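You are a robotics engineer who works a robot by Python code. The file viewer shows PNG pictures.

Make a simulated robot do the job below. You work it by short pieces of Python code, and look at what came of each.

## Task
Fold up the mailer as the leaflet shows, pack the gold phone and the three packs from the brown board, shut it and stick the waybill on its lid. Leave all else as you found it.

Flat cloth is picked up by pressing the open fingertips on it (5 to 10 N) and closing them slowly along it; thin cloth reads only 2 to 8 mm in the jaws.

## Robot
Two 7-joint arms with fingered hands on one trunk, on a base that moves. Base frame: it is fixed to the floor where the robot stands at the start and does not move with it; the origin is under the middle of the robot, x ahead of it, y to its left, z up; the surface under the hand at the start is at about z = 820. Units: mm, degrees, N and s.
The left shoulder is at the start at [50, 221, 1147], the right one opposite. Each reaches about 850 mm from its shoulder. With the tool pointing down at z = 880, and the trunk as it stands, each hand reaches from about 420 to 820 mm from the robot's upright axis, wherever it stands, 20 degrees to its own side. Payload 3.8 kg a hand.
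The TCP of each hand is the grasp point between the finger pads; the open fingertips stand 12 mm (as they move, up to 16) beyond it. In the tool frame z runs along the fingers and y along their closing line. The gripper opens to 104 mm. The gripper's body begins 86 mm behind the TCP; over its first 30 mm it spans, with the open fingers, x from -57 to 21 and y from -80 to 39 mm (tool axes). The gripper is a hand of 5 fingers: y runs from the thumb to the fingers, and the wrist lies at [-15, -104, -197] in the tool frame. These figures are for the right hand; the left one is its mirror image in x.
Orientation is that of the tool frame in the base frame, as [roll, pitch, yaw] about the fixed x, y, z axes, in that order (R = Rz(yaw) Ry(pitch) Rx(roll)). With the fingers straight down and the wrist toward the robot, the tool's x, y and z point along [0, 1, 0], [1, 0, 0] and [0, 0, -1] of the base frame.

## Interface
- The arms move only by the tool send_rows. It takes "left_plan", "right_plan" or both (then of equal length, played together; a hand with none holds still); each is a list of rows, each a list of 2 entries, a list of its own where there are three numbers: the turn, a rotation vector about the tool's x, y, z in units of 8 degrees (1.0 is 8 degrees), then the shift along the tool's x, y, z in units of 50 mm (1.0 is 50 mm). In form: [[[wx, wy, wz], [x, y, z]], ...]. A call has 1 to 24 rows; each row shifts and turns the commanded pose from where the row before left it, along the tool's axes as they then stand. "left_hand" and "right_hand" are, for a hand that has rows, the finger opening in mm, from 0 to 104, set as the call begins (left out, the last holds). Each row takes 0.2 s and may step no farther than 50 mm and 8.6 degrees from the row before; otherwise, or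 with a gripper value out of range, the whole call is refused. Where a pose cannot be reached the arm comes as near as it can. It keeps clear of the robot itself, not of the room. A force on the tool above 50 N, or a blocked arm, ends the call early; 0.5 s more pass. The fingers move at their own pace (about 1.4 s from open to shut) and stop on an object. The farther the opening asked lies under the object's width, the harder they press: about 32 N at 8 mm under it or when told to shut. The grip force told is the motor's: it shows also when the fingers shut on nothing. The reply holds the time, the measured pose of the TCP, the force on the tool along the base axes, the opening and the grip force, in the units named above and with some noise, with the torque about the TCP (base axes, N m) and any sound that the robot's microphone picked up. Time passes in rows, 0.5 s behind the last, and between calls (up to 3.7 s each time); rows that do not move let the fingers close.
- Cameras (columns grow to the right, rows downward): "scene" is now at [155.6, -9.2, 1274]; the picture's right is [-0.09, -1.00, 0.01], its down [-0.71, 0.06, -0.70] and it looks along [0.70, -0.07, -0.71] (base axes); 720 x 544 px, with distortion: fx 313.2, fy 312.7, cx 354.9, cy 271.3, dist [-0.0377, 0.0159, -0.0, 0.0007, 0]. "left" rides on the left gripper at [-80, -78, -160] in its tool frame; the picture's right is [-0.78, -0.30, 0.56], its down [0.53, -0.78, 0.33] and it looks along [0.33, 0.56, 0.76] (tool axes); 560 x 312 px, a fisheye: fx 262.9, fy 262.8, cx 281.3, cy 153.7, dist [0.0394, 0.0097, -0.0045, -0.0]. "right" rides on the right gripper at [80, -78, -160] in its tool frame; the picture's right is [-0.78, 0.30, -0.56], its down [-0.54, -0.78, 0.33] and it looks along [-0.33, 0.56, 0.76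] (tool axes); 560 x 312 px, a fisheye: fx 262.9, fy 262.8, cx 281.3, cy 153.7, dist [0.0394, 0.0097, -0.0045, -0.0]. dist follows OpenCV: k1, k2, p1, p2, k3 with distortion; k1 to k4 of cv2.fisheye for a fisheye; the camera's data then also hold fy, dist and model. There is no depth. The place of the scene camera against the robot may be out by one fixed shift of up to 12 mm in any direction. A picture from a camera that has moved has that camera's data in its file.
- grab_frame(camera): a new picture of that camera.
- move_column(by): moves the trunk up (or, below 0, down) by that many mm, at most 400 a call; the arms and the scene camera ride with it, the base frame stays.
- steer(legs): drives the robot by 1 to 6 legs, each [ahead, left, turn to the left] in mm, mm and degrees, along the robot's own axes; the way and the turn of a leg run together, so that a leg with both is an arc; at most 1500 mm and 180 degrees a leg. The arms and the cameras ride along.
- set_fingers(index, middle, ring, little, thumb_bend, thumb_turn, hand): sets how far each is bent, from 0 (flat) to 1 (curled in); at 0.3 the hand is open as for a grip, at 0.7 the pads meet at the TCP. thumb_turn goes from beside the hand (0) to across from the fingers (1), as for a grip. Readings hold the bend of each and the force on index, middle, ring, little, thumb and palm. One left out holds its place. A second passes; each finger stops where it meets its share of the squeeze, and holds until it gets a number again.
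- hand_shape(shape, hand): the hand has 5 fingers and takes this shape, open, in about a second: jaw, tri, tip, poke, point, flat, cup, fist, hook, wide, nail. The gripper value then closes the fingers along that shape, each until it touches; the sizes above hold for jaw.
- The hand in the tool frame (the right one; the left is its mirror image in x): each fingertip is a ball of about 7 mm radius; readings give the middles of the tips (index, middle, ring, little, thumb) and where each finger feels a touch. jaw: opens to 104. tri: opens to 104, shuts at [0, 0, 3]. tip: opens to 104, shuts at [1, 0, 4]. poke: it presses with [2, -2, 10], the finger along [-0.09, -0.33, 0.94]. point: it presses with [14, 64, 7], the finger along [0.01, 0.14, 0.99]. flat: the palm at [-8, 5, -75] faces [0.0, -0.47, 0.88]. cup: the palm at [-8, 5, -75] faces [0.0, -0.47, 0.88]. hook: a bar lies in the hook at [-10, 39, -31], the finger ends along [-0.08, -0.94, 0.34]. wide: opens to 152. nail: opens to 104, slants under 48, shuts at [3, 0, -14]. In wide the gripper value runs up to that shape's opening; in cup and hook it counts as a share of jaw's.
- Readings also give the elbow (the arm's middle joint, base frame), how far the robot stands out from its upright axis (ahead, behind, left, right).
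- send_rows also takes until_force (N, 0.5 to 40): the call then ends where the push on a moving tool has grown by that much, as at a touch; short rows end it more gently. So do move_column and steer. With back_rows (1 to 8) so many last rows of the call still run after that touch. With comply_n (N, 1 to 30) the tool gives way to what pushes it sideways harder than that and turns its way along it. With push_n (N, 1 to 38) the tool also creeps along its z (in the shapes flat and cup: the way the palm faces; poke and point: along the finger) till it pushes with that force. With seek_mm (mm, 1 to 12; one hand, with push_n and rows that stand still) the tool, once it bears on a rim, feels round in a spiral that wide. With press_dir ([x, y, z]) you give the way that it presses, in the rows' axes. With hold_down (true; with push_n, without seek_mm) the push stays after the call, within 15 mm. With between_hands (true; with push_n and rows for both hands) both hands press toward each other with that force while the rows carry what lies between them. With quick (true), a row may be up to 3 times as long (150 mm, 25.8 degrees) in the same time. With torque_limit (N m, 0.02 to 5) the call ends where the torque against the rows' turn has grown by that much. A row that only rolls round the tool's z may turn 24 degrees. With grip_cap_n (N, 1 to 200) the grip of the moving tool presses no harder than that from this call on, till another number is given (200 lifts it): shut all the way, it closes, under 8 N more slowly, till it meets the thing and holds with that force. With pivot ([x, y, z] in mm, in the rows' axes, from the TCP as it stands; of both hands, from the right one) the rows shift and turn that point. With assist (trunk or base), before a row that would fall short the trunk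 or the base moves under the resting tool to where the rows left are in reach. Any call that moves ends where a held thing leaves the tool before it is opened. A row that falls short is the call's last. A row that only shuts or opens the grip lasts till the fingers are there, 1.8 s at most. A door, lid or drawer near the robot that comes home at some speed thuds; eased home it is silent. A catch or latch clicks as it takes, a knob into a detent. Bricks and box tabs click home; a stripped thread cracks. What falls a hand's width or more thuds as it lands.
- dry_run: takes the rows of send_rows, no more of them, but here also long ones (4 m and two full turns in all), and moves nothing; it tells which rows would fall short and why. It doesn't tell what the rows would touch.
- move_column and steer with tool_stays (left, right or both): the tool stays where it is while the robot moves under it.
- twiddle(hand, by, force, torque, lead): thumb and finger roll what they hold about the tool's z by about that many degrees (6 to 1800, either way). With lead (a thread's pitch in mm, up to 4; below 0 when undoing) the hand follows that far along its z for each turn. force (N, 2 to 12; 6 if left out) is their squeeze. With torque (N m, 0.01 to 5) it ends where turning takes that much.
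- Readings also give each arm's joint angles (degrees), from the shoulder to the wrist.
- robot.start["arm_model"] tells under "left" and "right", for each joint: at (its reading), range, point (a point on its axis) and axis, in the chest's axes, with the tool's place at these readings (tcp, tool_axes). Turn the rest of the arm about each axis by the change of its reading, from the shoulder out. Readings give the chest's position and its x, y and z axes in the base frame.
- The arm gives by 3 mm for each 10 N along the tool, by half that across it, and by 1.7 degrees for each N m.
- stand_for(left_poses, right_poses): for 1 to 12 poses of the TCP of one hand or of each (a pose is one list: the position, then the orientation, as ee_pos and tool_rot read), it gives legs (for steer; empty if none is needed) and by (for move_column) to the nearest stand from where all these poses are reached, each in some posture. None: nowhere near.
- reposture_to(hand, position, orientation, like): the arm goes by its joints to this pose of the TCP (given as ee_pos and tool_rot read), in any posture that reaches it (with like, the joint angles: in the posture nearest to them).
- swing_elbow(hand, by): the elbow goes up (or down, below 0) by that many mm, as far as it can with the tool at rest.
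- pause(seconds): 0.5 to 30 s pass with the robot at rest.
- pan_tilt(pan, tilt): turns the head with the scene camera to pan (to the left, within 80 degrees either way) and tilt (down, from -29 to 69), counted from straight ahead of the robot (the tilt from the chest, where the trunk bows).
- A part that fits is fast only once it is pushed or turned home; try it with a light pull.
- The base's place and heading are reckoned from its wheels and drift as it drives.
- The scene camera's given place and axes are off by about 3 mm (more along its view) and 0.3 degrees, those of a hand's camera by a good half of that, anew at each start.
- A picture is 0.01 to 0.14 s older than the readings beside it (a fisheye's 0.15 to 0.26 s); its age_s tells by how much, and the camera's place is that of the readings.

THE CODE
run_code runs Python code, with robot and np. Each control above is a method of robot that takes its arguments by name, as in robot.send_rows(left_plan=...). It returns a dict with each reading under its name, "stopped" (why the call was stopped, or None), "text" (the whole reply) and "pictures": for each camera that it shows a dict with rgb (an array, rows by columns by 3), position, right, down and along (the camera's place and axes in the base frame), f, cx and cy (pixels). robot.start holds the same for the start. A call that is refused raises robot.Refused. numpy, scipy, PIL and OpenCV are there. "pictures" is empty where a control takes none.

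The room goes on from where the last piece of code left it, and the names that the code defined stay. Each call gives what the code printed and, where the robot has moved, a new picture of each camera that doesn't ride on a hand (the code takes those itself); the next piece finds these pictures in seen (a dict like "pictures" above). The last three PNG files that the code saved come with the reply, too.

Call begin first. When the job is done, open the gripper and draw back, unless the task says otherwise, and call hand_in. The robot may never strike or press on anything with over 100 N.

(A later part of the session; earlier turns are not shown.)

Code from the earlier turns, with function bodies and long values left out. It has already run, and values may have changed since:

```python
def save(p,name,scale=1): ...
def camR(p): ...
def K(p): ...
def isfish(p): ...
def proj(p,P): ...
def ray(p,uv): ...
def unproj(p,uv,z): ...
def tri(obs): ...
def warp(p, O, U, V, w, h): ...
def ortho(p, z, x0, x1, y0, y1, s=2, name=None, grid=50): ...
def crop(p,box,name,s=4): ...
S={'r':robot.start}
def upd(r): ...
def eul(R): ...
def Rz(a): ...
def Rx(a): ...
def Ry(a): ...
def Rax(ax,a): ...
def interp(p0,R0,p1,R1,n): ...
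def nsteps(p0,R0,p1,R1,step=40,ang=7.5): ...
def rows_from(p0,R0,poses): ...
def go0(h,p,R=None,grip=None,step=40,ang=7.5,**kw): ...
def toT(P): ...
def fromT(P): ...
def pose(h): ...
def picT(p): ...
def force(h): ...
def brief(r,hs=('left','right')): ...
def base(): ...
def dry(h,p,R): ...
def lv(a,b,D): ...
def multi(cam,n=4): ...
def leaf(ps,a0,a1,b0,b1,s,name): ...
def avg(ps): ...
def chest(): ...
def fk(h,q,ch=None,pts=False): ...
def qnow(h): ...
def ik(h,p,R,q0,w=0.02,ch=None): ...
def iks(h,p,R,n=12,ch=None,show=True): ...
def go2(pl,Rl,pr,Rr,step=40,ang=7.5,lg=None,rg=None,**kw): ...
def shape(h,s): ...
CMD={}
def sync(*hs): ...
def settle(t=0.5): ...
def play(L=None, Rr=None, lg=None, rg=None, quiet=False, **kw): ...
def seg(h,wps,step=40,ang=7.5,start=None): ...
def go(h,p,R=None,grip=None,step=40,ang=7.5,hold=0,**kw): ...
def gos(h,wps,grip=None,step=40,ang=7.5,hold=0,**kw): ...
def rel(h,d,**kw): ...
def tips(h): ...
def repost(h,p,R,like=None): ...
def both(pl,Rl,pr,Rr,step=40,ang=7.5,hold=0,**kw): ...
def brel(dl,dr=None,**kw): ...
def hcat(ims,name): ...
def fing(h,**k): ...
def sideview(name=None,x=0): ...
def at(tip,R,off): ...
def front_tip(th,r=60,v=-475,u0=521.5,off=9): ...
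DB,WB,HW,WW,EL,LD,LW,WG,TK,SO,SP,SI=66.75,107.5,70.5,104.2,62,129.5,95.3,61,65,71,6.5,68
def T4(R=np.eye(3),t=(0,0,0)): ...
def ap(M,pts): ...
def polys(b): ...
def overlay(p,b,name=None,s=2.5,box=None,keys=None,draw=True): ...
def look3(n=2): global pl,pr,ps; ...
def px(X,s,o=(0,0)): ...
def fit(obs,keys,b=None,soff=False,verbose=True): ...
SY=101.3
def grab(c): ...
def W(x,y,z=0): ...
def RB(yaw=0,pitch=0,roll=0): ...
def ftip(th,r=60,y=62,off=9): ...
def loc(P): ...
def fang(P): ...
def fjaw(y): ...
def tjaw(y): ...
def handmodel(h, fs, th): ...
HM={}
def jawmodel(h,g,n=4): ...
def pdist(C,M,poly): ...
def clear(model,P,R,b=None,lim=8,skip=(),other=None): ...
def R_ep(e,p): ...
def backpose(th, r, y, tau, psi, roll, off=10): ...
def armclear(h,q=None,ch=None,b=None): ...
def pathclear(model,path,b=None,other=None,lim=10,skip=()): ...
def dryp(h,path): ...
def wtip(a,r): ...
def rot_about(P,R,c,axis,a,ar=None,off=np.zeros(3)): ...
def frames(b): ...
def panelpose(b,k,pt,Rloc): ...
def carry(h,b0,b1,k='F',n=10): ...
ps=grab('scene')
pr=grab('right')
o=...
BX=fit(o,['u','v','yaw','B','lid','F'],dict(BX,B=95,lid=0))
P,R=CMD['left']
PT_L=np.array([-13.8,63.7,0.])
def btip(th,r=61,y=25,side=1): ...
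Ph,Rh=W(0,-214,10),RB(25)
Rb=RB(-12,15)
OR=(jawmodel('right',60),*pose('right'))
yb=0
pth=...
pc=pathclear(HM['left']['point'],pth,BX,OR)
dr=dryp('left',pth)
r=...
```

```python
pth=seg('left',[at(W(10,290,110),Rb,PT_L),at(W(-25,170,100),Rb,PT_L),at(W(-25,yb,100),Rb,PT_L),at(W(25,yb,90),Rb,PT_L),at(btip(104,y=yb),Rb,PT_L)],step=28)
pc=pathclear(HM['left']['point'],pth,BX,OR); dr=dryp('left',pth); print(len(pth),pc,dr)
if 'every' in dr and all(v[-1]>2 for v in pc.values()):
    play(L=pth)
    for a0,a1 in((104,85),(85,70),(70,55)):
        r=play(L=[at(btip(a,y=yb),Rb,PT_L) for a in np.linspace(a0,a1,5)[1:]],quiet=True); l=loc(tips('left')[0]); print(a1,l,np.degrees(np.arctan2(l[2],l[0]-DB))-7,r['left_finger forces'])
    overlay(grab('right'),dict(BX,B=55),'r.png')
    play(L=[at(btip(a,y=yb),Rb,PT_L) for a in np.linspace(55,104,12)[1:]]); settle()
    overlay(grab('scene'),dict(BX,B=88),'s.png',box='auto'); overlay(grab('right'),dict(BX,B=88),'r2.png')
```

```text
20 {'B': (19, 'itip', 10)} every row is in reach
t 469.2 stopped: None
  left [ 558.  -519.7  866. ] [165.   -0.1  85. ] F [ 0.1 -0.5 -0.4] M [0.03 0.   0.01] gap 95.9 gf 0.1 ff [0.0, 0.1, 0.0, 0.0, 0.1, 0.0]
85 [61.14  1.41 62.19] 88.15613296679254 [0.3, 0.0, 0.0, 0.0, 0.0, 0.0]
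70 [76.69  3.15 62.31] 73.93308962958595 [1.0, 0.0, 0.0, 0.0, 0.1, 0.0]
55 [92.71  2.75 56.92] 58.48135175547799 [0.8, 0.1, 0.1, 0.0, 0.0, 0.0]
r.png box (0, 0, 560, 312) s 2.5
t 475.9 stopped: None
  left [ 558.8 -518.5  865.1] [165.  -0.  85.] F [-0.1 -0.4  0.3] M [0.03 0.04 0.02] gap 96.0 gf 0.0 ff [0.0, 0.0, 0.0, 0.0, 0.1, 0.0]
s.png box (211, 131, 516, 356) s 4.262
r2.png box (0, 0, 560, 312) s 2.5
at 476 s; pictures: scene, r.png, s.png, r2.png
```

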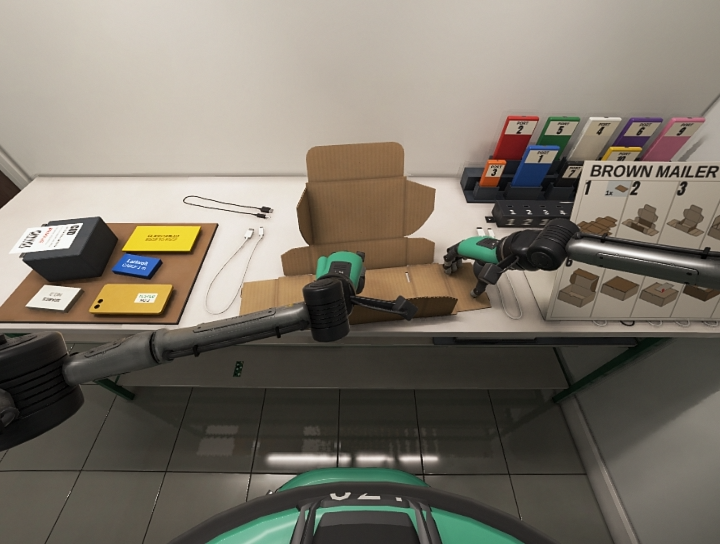

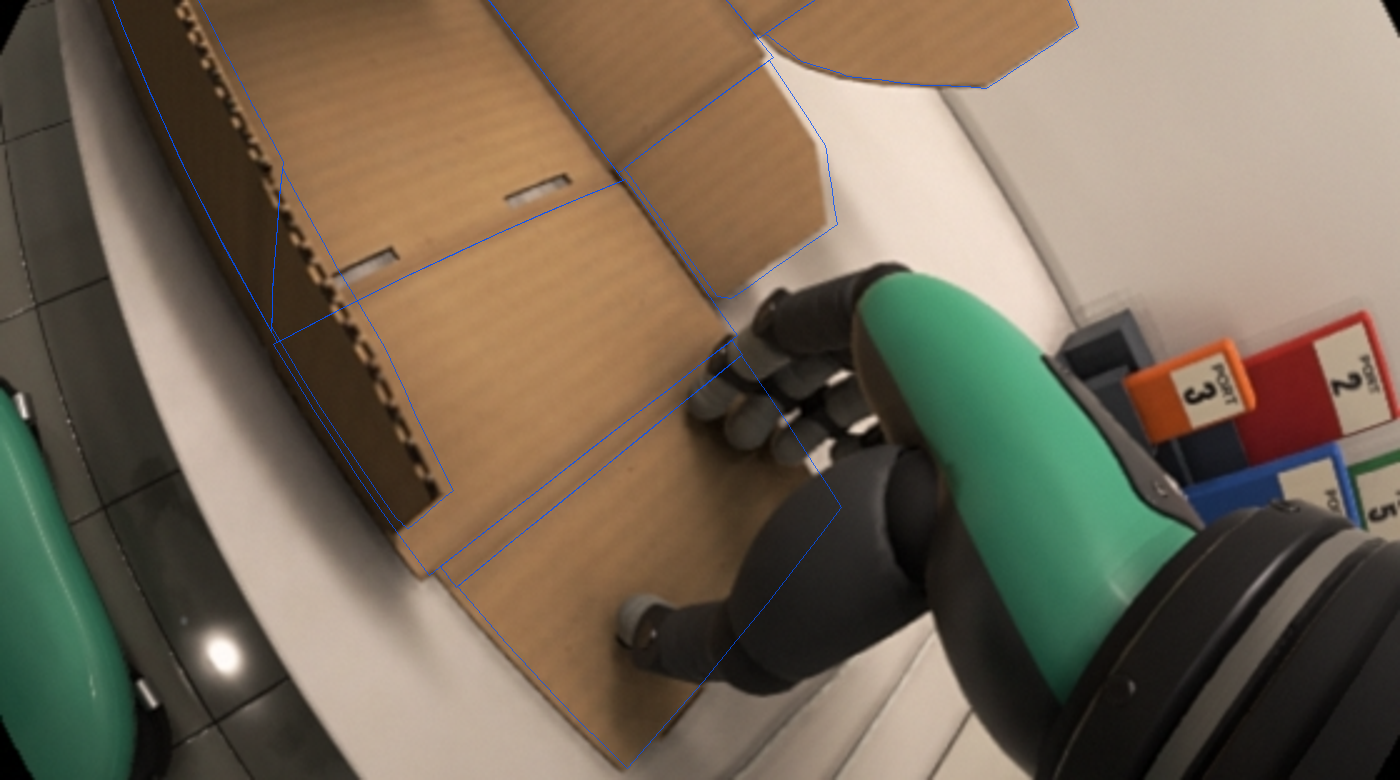

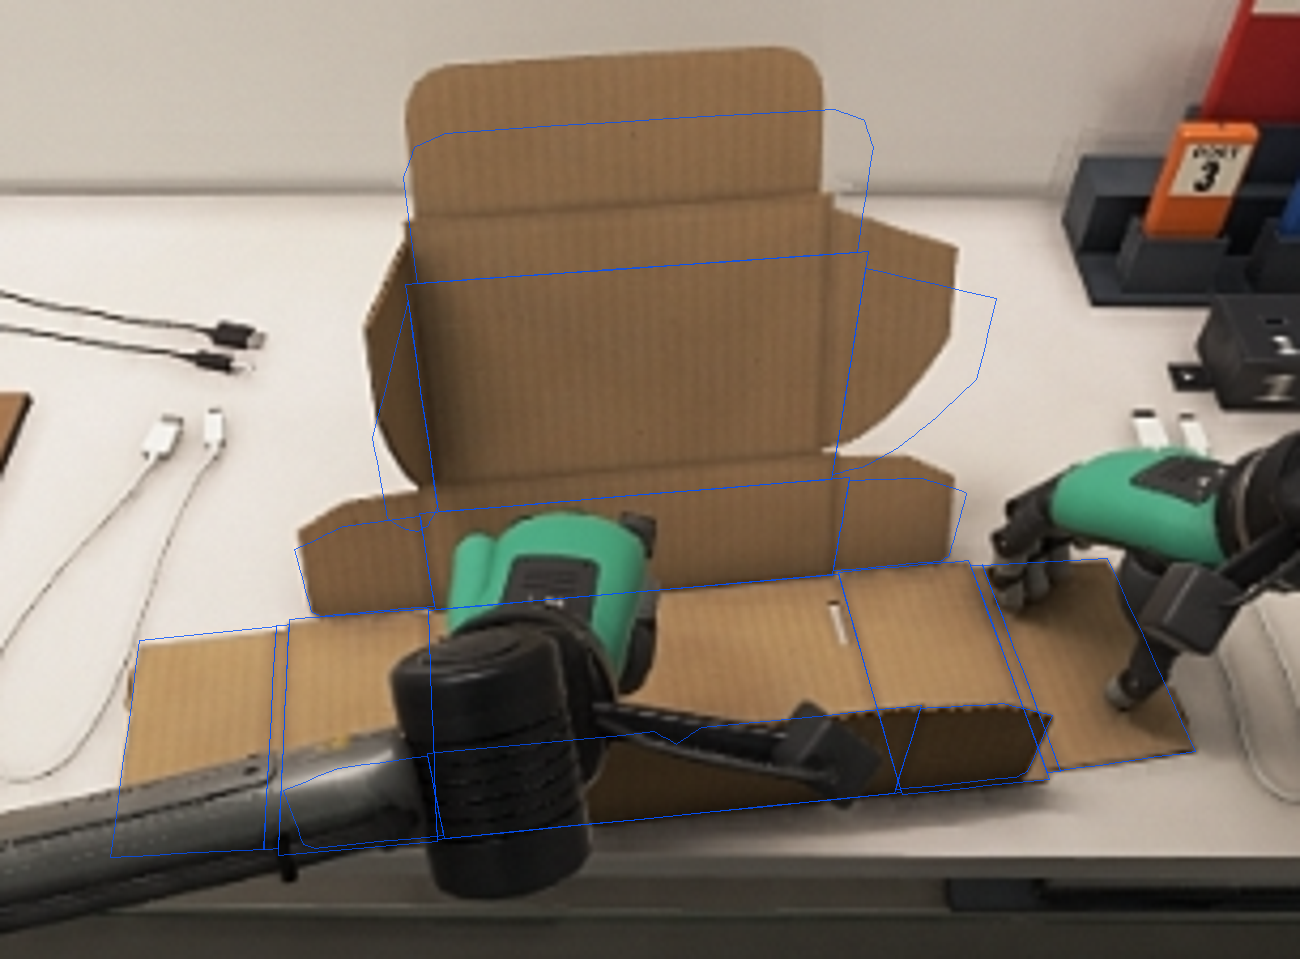

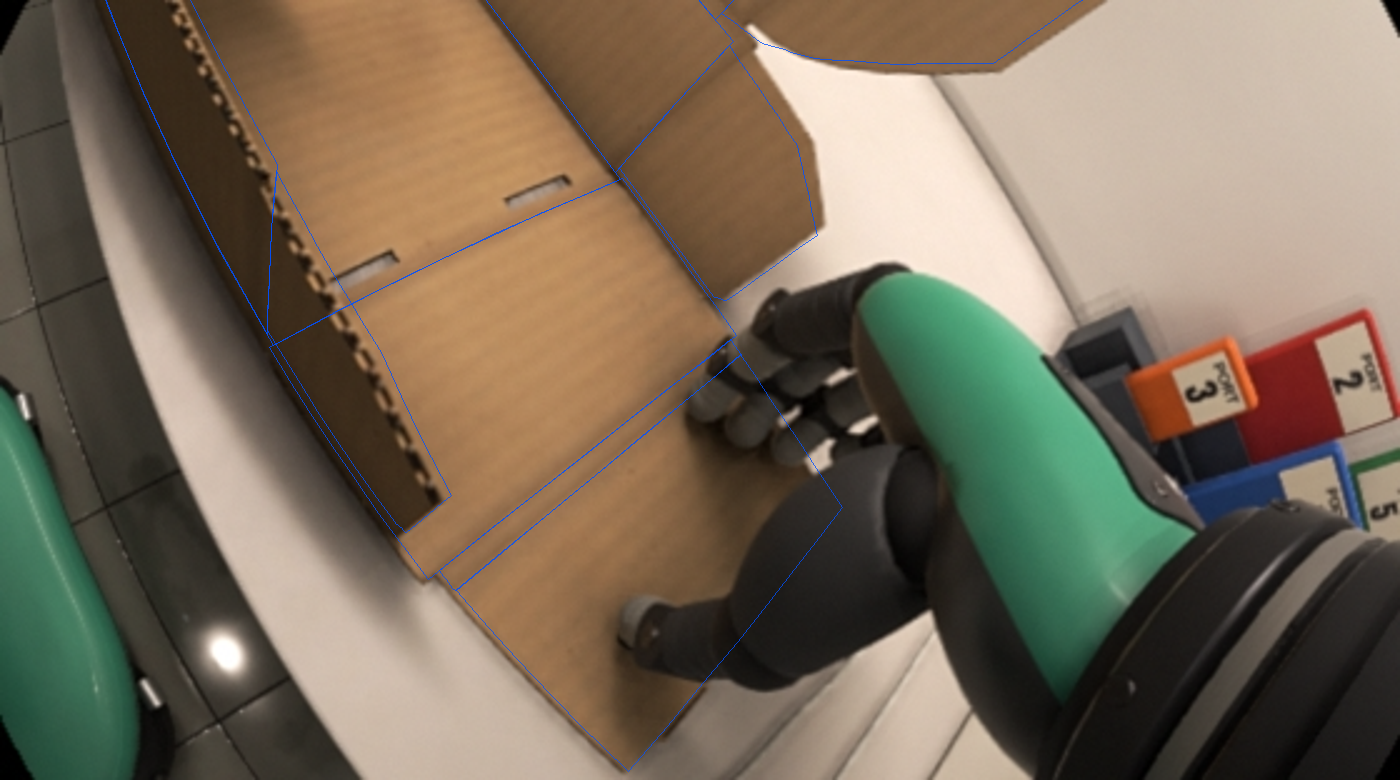

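```python
BX.update(B=72,lid=-2)
gos('left',[at(W(25,yb,90),Rb,PT_L),at(W(-25,yb,100),Rb,PT_L),at(W(-25,200,100),Rb,PT_L),at(W(40,240,110),RB(-60,5),PT_L)],step=30)
fing('left',index=0); settle(1.5); print(S['r']['left_fingertips'],S['r']['left_bend']); sync('left')
ST_L=np.array(S['r']['left_fingertips'][0])
def otip(th,r=60,y=88,off=10):
    t=np.radians(th); return W(DB+r*np.cos(t)+off*np.sin(t),y,r*np.sin(t)-off*np.cos(t))
q=qnow('left')
for th,yw in((62,-106),(72,-106),(90,-100),(110,-96),(124,-94)):
    P,R=at(otip(th),RB(yw,8),ST_L); q,e,m=ik('left',P,R,q,w=0.002)
    print(th,q.round(0),round(e,1),clear(HM['left']['flat1'],P,R,dict(BX,B=max(th,72)),lim=12,other=OR))
```

```text
t 480.7 stopped: None
  left [ 557.2 -241.1  929.3] [174.8   0.   36.9] F [ 0.1 -0.3 -0.1] M [ 0.01  0.03 -0.02] gap 96.0 gf 0.0 ff [0.0, 0.0, 0.1, 0.1, 0.0, 0.0]
[[-11.8, 96.8, -25.5], [9.9, -6.6, -56.8], [24.7, -10.1, -62.5], [36.9, -10.3, -66.7], [-18.5, 31.1, -26.9]] [0.0, 1.0, 1.0, 1.0, 0.98, 0.87]
62 [  72.   13.  -85.   11.  130.  -78. -113.] 20.7 {}
72 [  73.   13.  -85.   11.  130.  -80. -112.] 14.4 {'B': ('i1', 6), 'lid': ('i1', 6), 'BL': ('i1', 6), 'WL': ('i1', 7)}
90 [ 69.  27. -79.  37. 124. -73. -98.] 0.0 {'B': ('itip', 6), 'lid': ('i1', 8), 'BL': ('ttip', 6), 'WL': ('i1', 9)}
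110 [ 62.  37. -73.  57. 117. -66. -87.] 0.0 {'B': ('itip', 4), 'lid': ('i2', 10), 'BL': ('ttip', -1), 'WL': ('i1', 12)}
124 [ 58.  41. -68.  65. 113. -63. -82.] 0.0 {'B': ('itip', 2), 'lid': ('i2', 10), 'BL': ('t2', -5)}
at 483 s; pictures: scene
```

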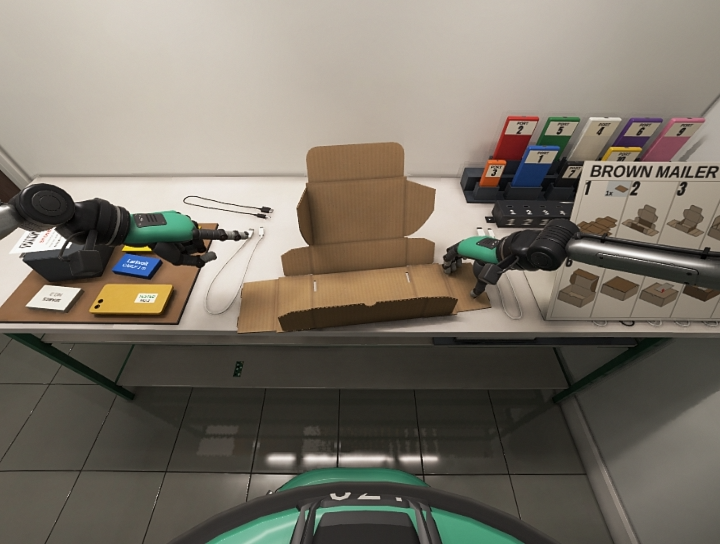

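```python
for yw,pt in((-96,8),(-96,18),(-92,18),(-90,25)):
  q=qnow('left')
  for th in(64,72):
    P,R=at(otip(th),RB(yw,pt),ST_L); q,e,m=ik('left',P,R,q,w=0.002)
    print(yw,pt,th,q.round(0),round(e,1),clear(HM['left']['flat1'],P,R,dict(BX,B=max(th,72)),lim=12,other=OR))
```

```text
-96 8 64 [  68.   19.  -69.   22.  116.  -76. -101.] 0.0 {'B': ('i1', 11), 'BL': ('i1', 11)}
-96 8 72 [ 64.  23. -61.  33. 109. -75. -96.] 0.0 {'B': ('i1', 4), 'lid': ('i1', 5), 'BL': ('ttip', 4), 'WL': ('i1', 6)}
-96 18 64 [  67.   15.  -75.   11.  134.  -78. -112.] 9.8 {'BL': ('i1', 12)}
-96 18 72 [  67.   15.  -76.   11.  134.  -79. -112.] 4.7 {'B': ('i1', 4), 'lid': ('i1', 7), 'BL': ('i1', 4), 'WL': ('i1', 8)}
-92 18 64 [  66.   16.  -74.   11.  134.  -77. -110.] 0.6 {'B': ('i1', 12), 'BL': ('i1', 10)}
-92 18 72 [  62.   24.  -67.   29.  126.  -73. -103.] 0.0 {'B': ('i1', 3), 'lid': ('i1', 6), 'BL': ('i1', 2), 'WL': ('i1', 7)}
-90 25 64 [  63.   16.  -73.   11.  141.  -77. -114.] 4.8 {'table': ('m1', 5), 'B': ('i1', 12), 'BL': ('i0', 8)}
-90 25 72 [  61.   19.  -61.   16.  129.  -77. -111.] 0.0 {'table': ('m1', 9), 'B': ('i1', 4), 'lid': ('i1', 7), 'BL': ('i1', 1), 'WL': ('i1', 9)}
at 483 s; pictures: none, as the robot has not moved
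```

```python
Rs=RB(-94,5)
pth=seg('left',[at(otip(64,y=200)+[0,0,20],Rs,ST_L),at(otip(64,y=170),Rs,ST_L),at(otip(64),Rs,ST_L)],step=15)
pc=pathclear(HM['left']['flat1'],pth,BX,OR); dr=dryp('left',pth); print(len(pth),pc,dr)
def bang():
    l=loc(tips('left')[0]); return round(np.degrees(np.arctan2(l[2],l[0]-DB)+np.arcsin(10/np.hypot(l[2],l[0]-DB))),1)
if 'every' in dr and all(v[-1]>2 for v in pc.values()):
    play(L=pth)
    for a0,a1 in((64,90),(90,108),(108,118)):
        r=play(L=[at(otip(a)+[0,0,-0.1*max(0,a-90)],RB(-94-max(0,a-72)*0.2,5),ST_L) for a in np.linspace(a0,a1,7)[1:]],quiet=True); print(a1,bang(),r['left_finger forces'],force('left'),r['stopped'])
    ps=grab('scene');pr=grab('right');overlay(pr,dict(BX,B=118,lid=3),'r.png'); overlay(ps,dict(BX,B=118,lid=3),'s.png',box='auto')
```

```text
18 {'BL': (16, 'ttip', 9)} every row is in reach
t 487.5 stopped: None
  left [ 675.  -351.1  838.5] [175.4  -0.1   2.9] F [-0.4 -0.4  0.2] M [ 0.01 -0.02  0.  ] gap 52.1 gf 0.1 ff [0.0, 0.0, 0.0, 0.0, 0.0, 0.1]
90 90.8 [0.7, 0.0, 0.0, 0.0, 0.0, 0.0] [ 0.7 -0.5 -0.1] None
108 104.1 [0.6, 0.0, 0.1, 0.1, 0.0, 0.1] [ 0.88  0.83 -0.2 ] None
118 126.9 [2.8, 0.0, 0.0, 0.0, 0.1, 0.1] [3.38 0.   0.3 ] None
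r.png box (0, 0, 560, 312) s 2.5
s.png box (211, 209, 516, 356) s 4.262
at 494 s; pictures: scene, r.png, s.png
```

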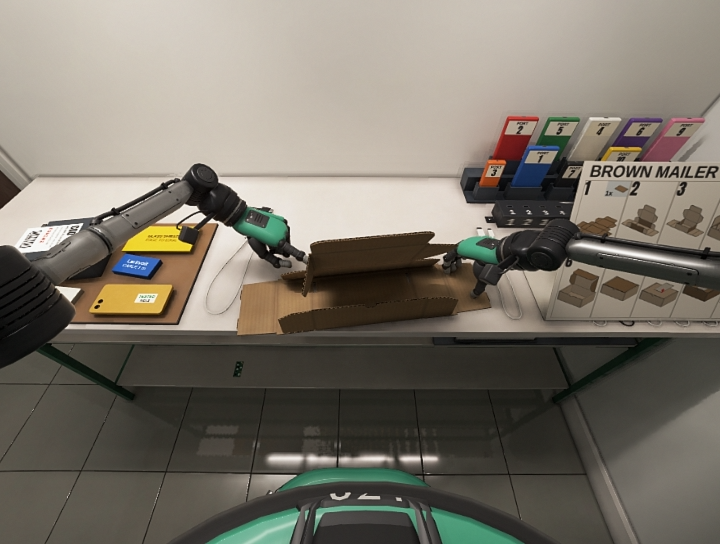

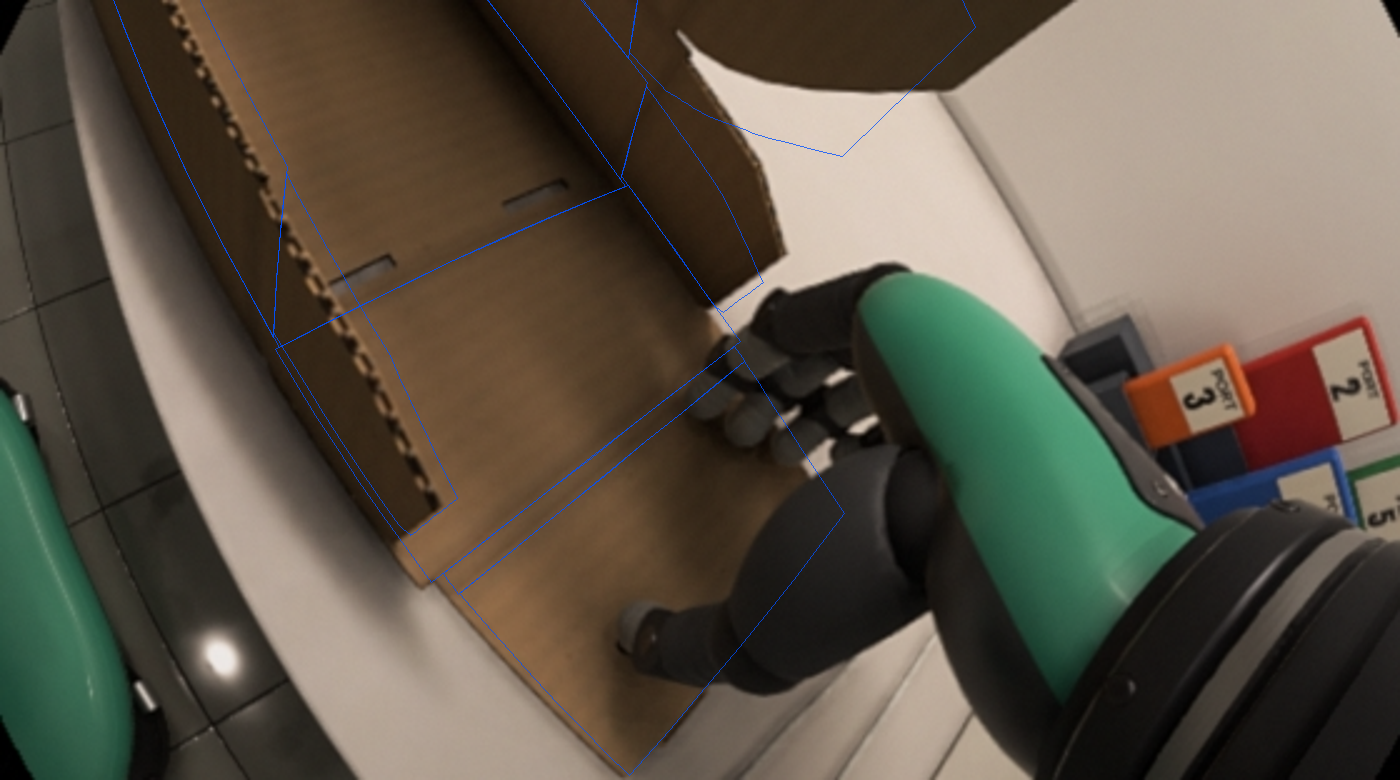

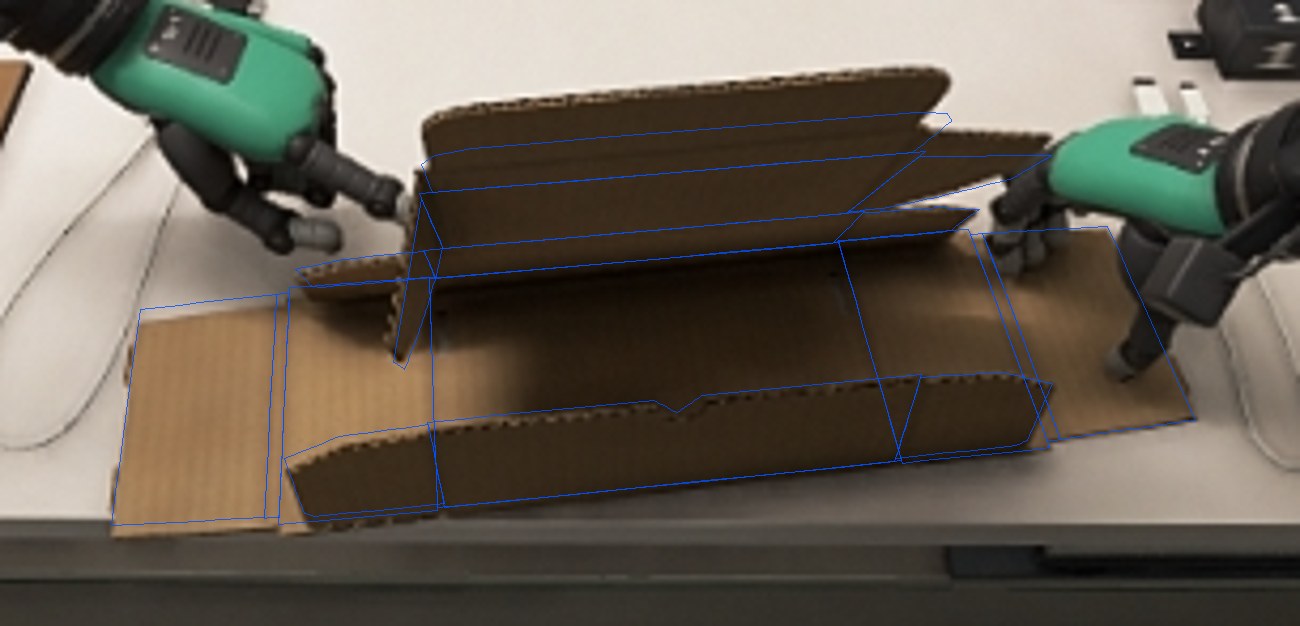

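```python
settle(1); print(bang(),S['r']['left_finger forces'],S['r']['left_fingertips'][0],loc(tips('left')[0]))
ps=grab('scene');pr=grab('right');overlay(pr,dict(BX,B=118,lid=3),'r.png'); overlay(ps,dict(BX,B=118,lid=3),'s.png',box='auto')
```

```text
122.9 [2.3, 0.0, 0.0, 0.0, 0.1, 0.0] [-15.9, 95.0, -22.9] [44.87 88.69 52.29]
r.png box (0, 0, 560, 312) s 2.5
s.png box (211, 209, 515, 356) s 4.276
at 495 s; pictures: scene, r.png, s.png
```

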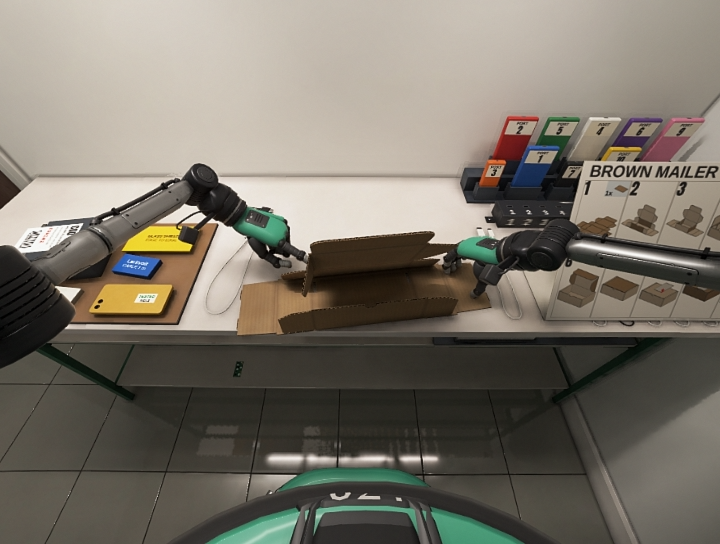

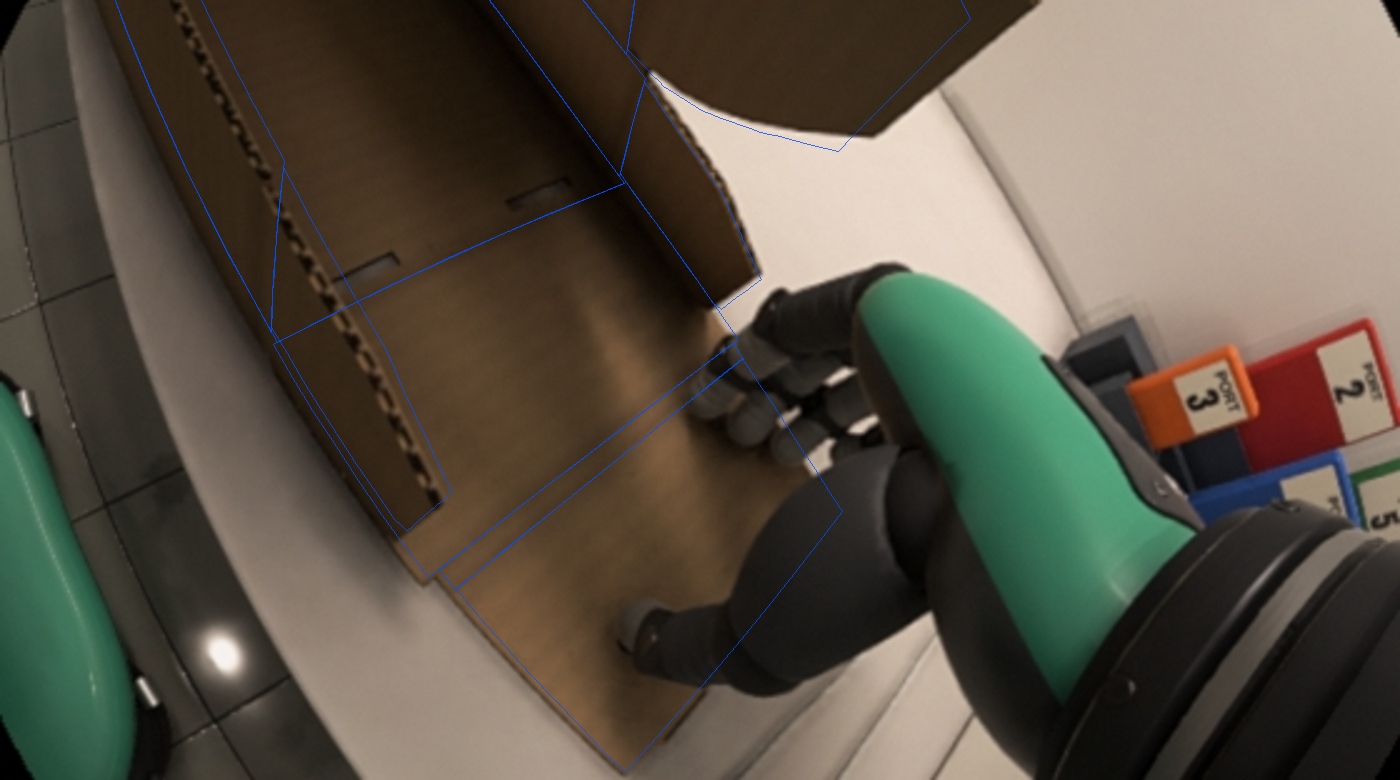

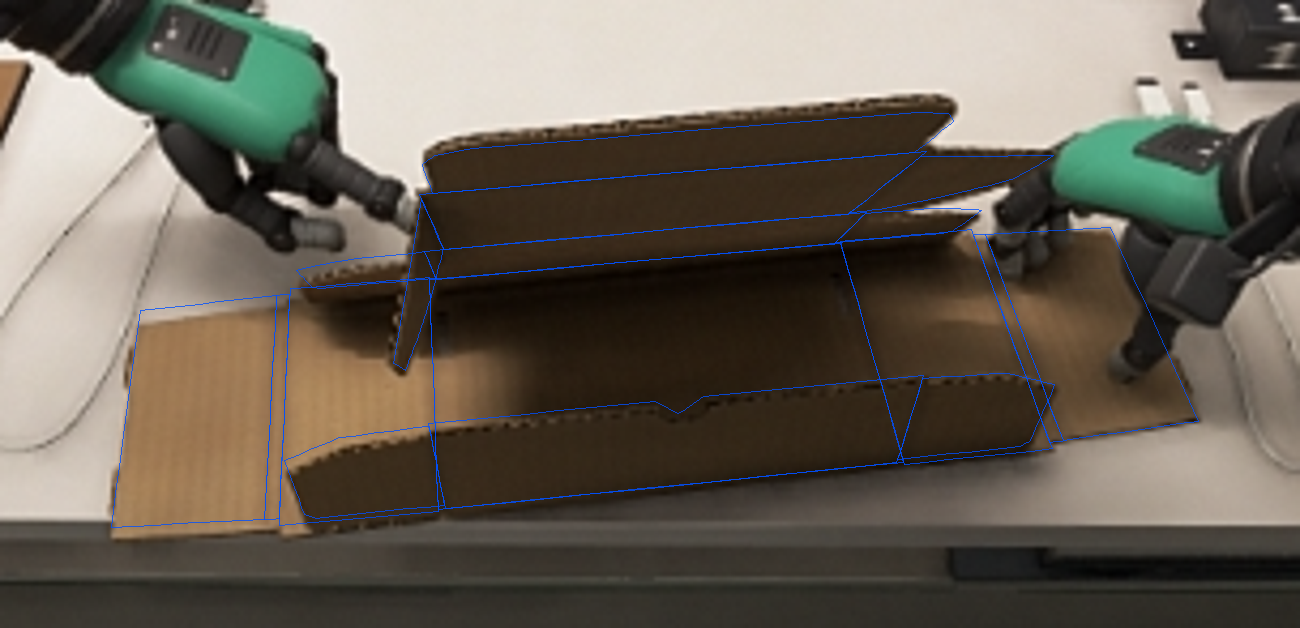

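```python
def opose(a): return at(otip(a)+[0,0,-0.1*max(0,a-90)],RB(-94-max(0,min(a,118)-72)*0.2,5),ST_L)
play(L=[opose(a) for a in(120,122,124,125,125,125)],quiet=True); settle(1); print(bang(),S['r']['left_finger forces'])
overlay(grab('scene'),dict(BX,B=123,lid=3),'m.png',box='auto')
play(L=[opose(a) for a in np.linspace(125,74,13)[1:]]); settle(1)
ps=grab('scene');pr=grab('right');overlay(pr,dict(BX,B=88,lid=0),'r.png'); overlay(ps,dict(BX,B=88,lid=0),'s.png',box='auto')
```

```text
126.3 [1.6, 0.0, 0.1, 0.1, 0.1, 0.0]
m.png box (211, 225, 515, 356) s 4.276
t 501.3 stopped: None
  left [ 664.6 -352.2  842.9] [175.4  -0.1   2.1] F [ 0.6 -0.2 -0.1] M [-0.01  0.02  0.01] gap 51.0 gf 0.1 ff [0.0, 0.0, 0.0, 0.0, 0.0, 0.0]
r.png box (0, 0, 560, 312) s 2.5
s.png box (211, 131, 515, 356) s 4.276
at 502 s; pictures: scene, m.png, r.png, s.png
```

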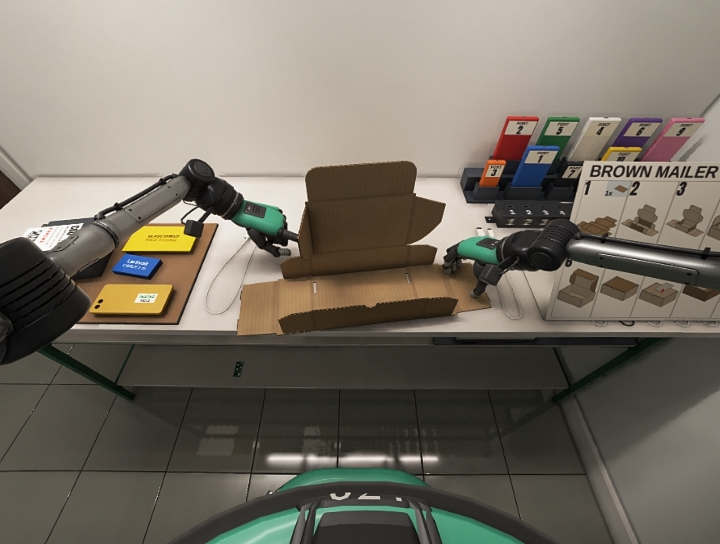

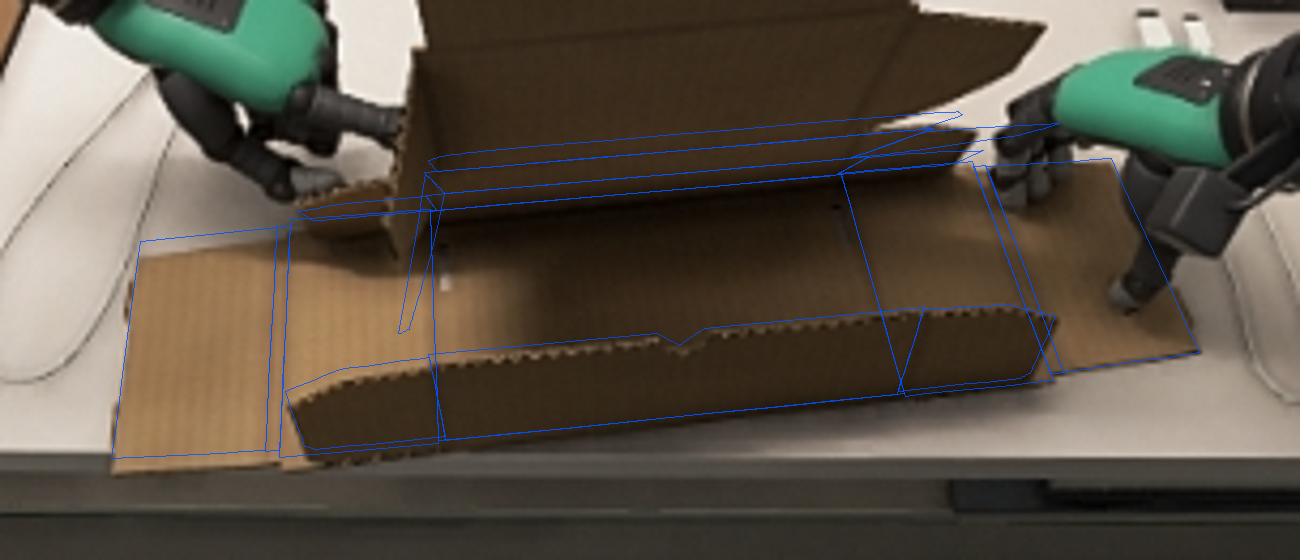

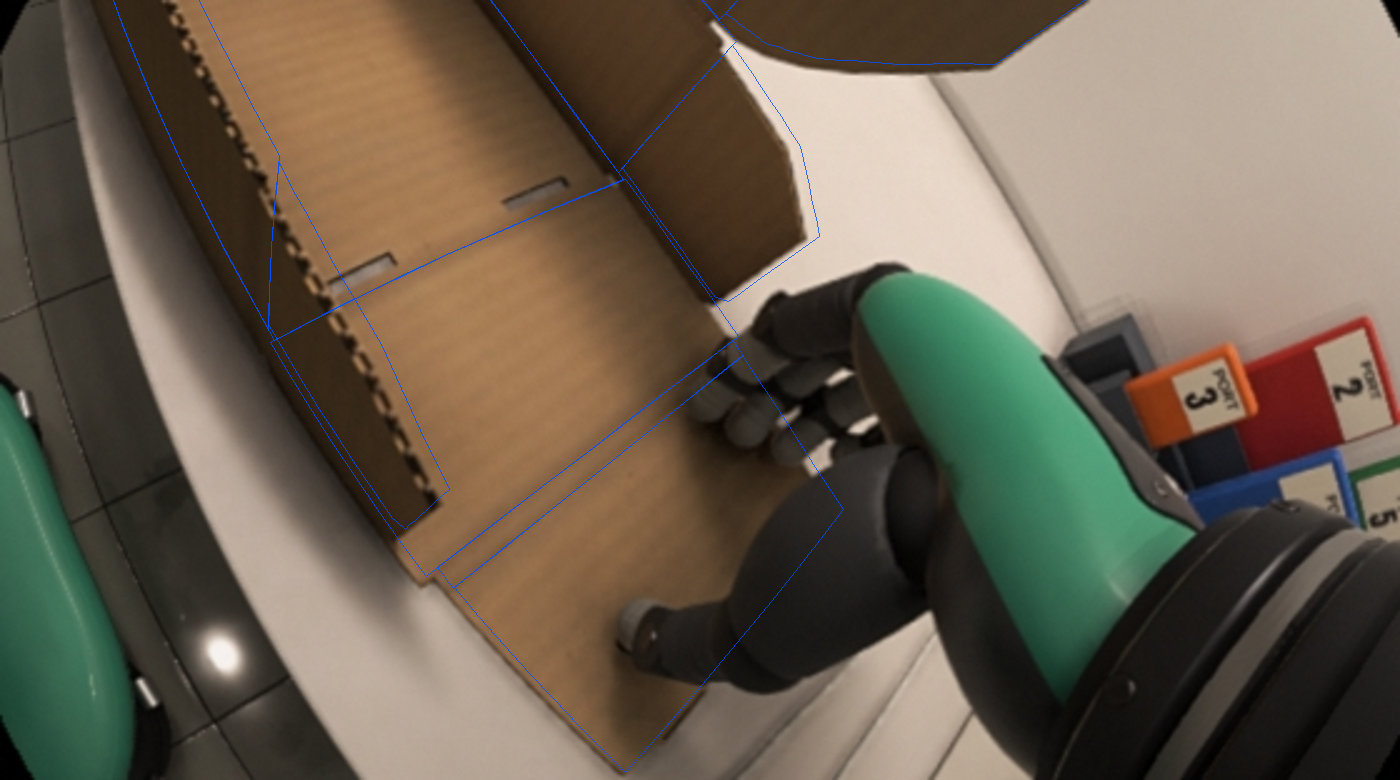

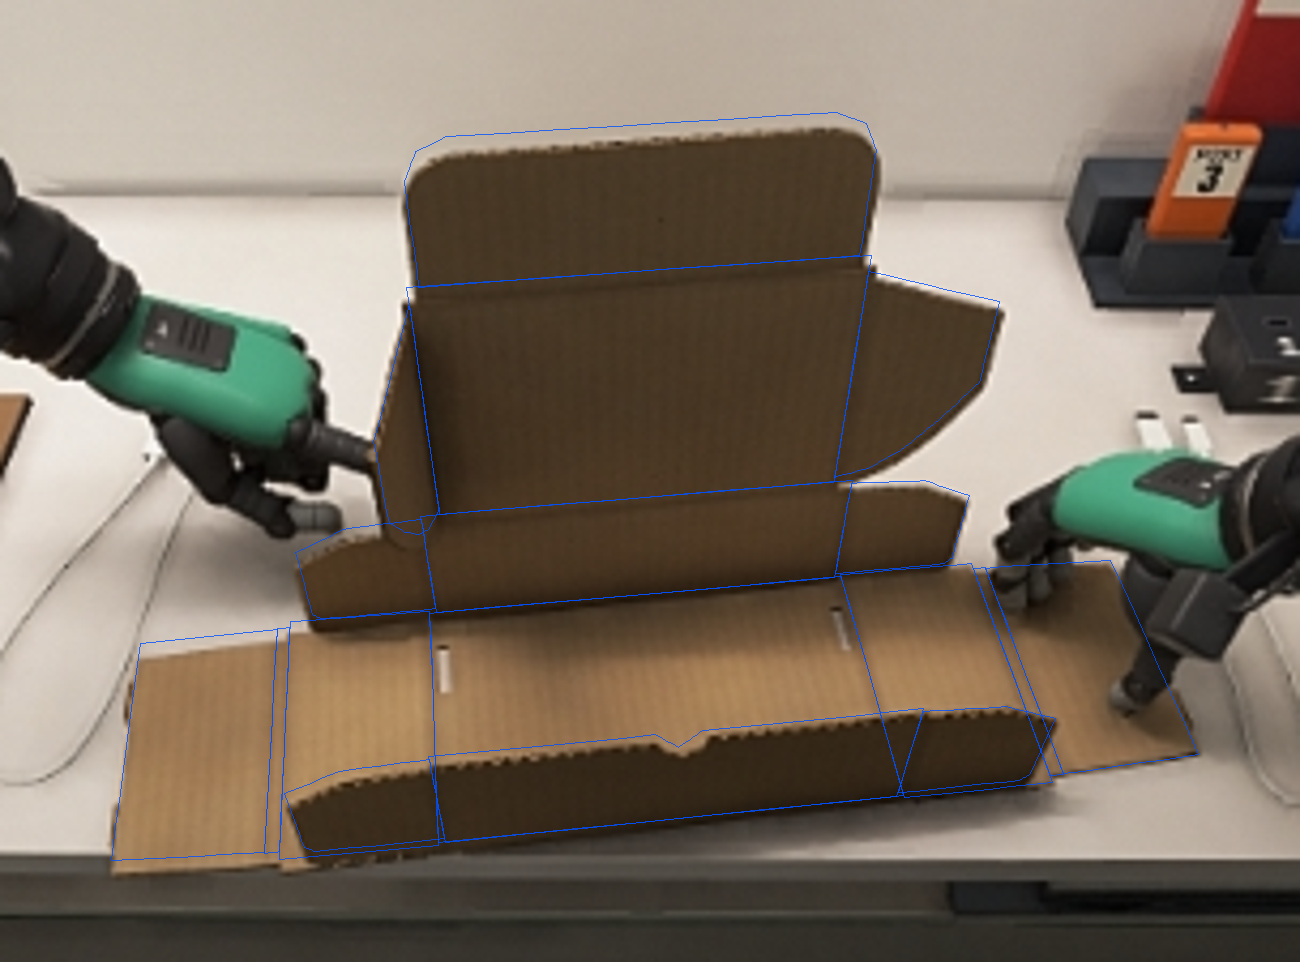

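```python
o=[(ps,k,l,px(X,4.276,(211,131))) for k,l,X in [('base',(49,SY),(443,646)),('base',(21,SY),(446,692)),('base',(49,-SY),(836,607)),('base',(21,-SY),(846,650)),('L3',(-61.3,68),(112,875)),('L3',(61.3,68),(139,659)),('R3',(-61.3,-68),(1197,754)),('lid',(129.5,95.3),(403,303)),('lid',(129.5,-95.3),(876,265)),('WR',(101,-61),(1004,313)),('BL',(53,62),(297,568)),('BR',(53,-62),(970,497)),('FL',(-53,62),(286,806)),('FR',(-53,-62),(1054,719))]]
BX=fit(o,['u','v','yaw','B','lid','F'],dict(BX,B=89,lid=0))
def etip(phi,fb,side=1,L=50,h=36,off=10):
    # fb=+1 back, -1 front ; side=+1 left
    t=np.radians(phi); return W(fb*(DB-L*np.sin(t)+off*np.cos(t)),side*(WW+L*np.cos(t)+off*np.sin(t)),h)
Re=RB(-90,-5)
for ph in(-12,0,30,60,90,120):
    print(ph,clear(HM['left']['flat1'],*at(etip(ph,1),Re,ST_L),dict(BX,BL=max(ph,0)),lim=10),clear(HM['left']['flat1'],*at(etip(ph,-1),Re,ST_L),dict(BX,BL=92,FL=max(ph,0)),lim=10))
```

```text
{'u': 572.7, 'v': -545.34, 'yaw': 7.74, 'B': 90.82, 'lid': -1.79, 'F': 90.93} rms 0.47 max 0.9 
-12 {} {'FL': ('i1', 6)}
0 {'BL': ('i1', 5)} {'FL': ('i1', -4)}
30 {'BL': ('itip', 6)} {'FL': ('itip', -3)}
60 {'BL': ('itip', 4)} {'FL': ('itip', -1)}
90 {'BL': ('itip', 1)} {'FL': ('itip', 1)}
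120 {'BL': ('itip', -1)} {'FL': ('itip', 3), 'BL': ('i1', 9)}
at 502 s; pictures: none, as the robot has not moved
```

```python
pth=seg('left',[at(W(DB+28,150,50),Re,ST_L),at(etip(-12,1),Re,ST_L)],step=15); print(dryp('left',pth)); play(L=pth)
for a0,a1 in((-12,40),(40,80),(80,116)):
    r=play(L=[at(etip(a,1),Re,ST_L) for a in np.linspace(a0,a1,9)[1:]],quiet=True); print(a1,loc(tips('left')[0]),etip(a1,1).round(0),r['left_finger forces'],force('left'),r['stopped'])
settle(); print(loc(tips('left')[0]),loc(etip(116,1)))
overlay(grab('scene'),dict(BX,BL=116),'m.png',box='auto')
go('left',*at(W(10,150,40),Re,ST_L),step=10); settle()
overlay(grab('scene'),dict(BX,BL=92),'s.png',box='auto'); overlay(grab('left'),dict(BX,BL=92),'l.png')
```

```text
every row is in reach
t 504.2 stopped: None
  left [ 638.1 -286.8  841.4] [-174.7    0.     7.6] F [-0.   0.4  0.6] M [ 0.02 -0.02 -0.01] gap 51.0 gf 0.0 ff [0.0, 0.1, 0.1, 0.0, 0.0, 0.0]
40 [ 42.18 148.89  35.35] [ 595. -392.  858.] [1.7, 0.1, 0.0, 0.0, 0.1, 0.1] [0.53 0.92 0.1 ] None
80 [  8.83 117.49  38.6 ] [ 575. -421.  858.] [0.7, 0.0, 0.1, 0.1, 0.0, 0.1] [-0.76  0.37  0.  ] None
116 [ 8.72 86.38 38.88] [ 578. -453.  858.] [0.4, 0.0, 0.0, 0.1, 0.1, 0.1] [-0.01  1.26  0.1 ] None
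[22.11 82.31 41.42] [17.43 91.27 36.  ]
m.png box (211, 134, 516, 359) s 4.262
t 514.7 stopped: None
  left [ 562.9 -295.4  846.2] [-174.6   -0.1    7.6] F [ 0.1  0.6 -0.1] M [0.01 0.04 0.  ] gap 53.0 gf 0.1 ff [0.0, 0.0, 0.0, 0.0, 0.1, 0.0]
s.png box (211, 134, 516, 359) s 4.262
l.png box (0, 0, 560, 312) s 2.5
at 515 s; pictures: scene, m.png, s.png, l.png
```

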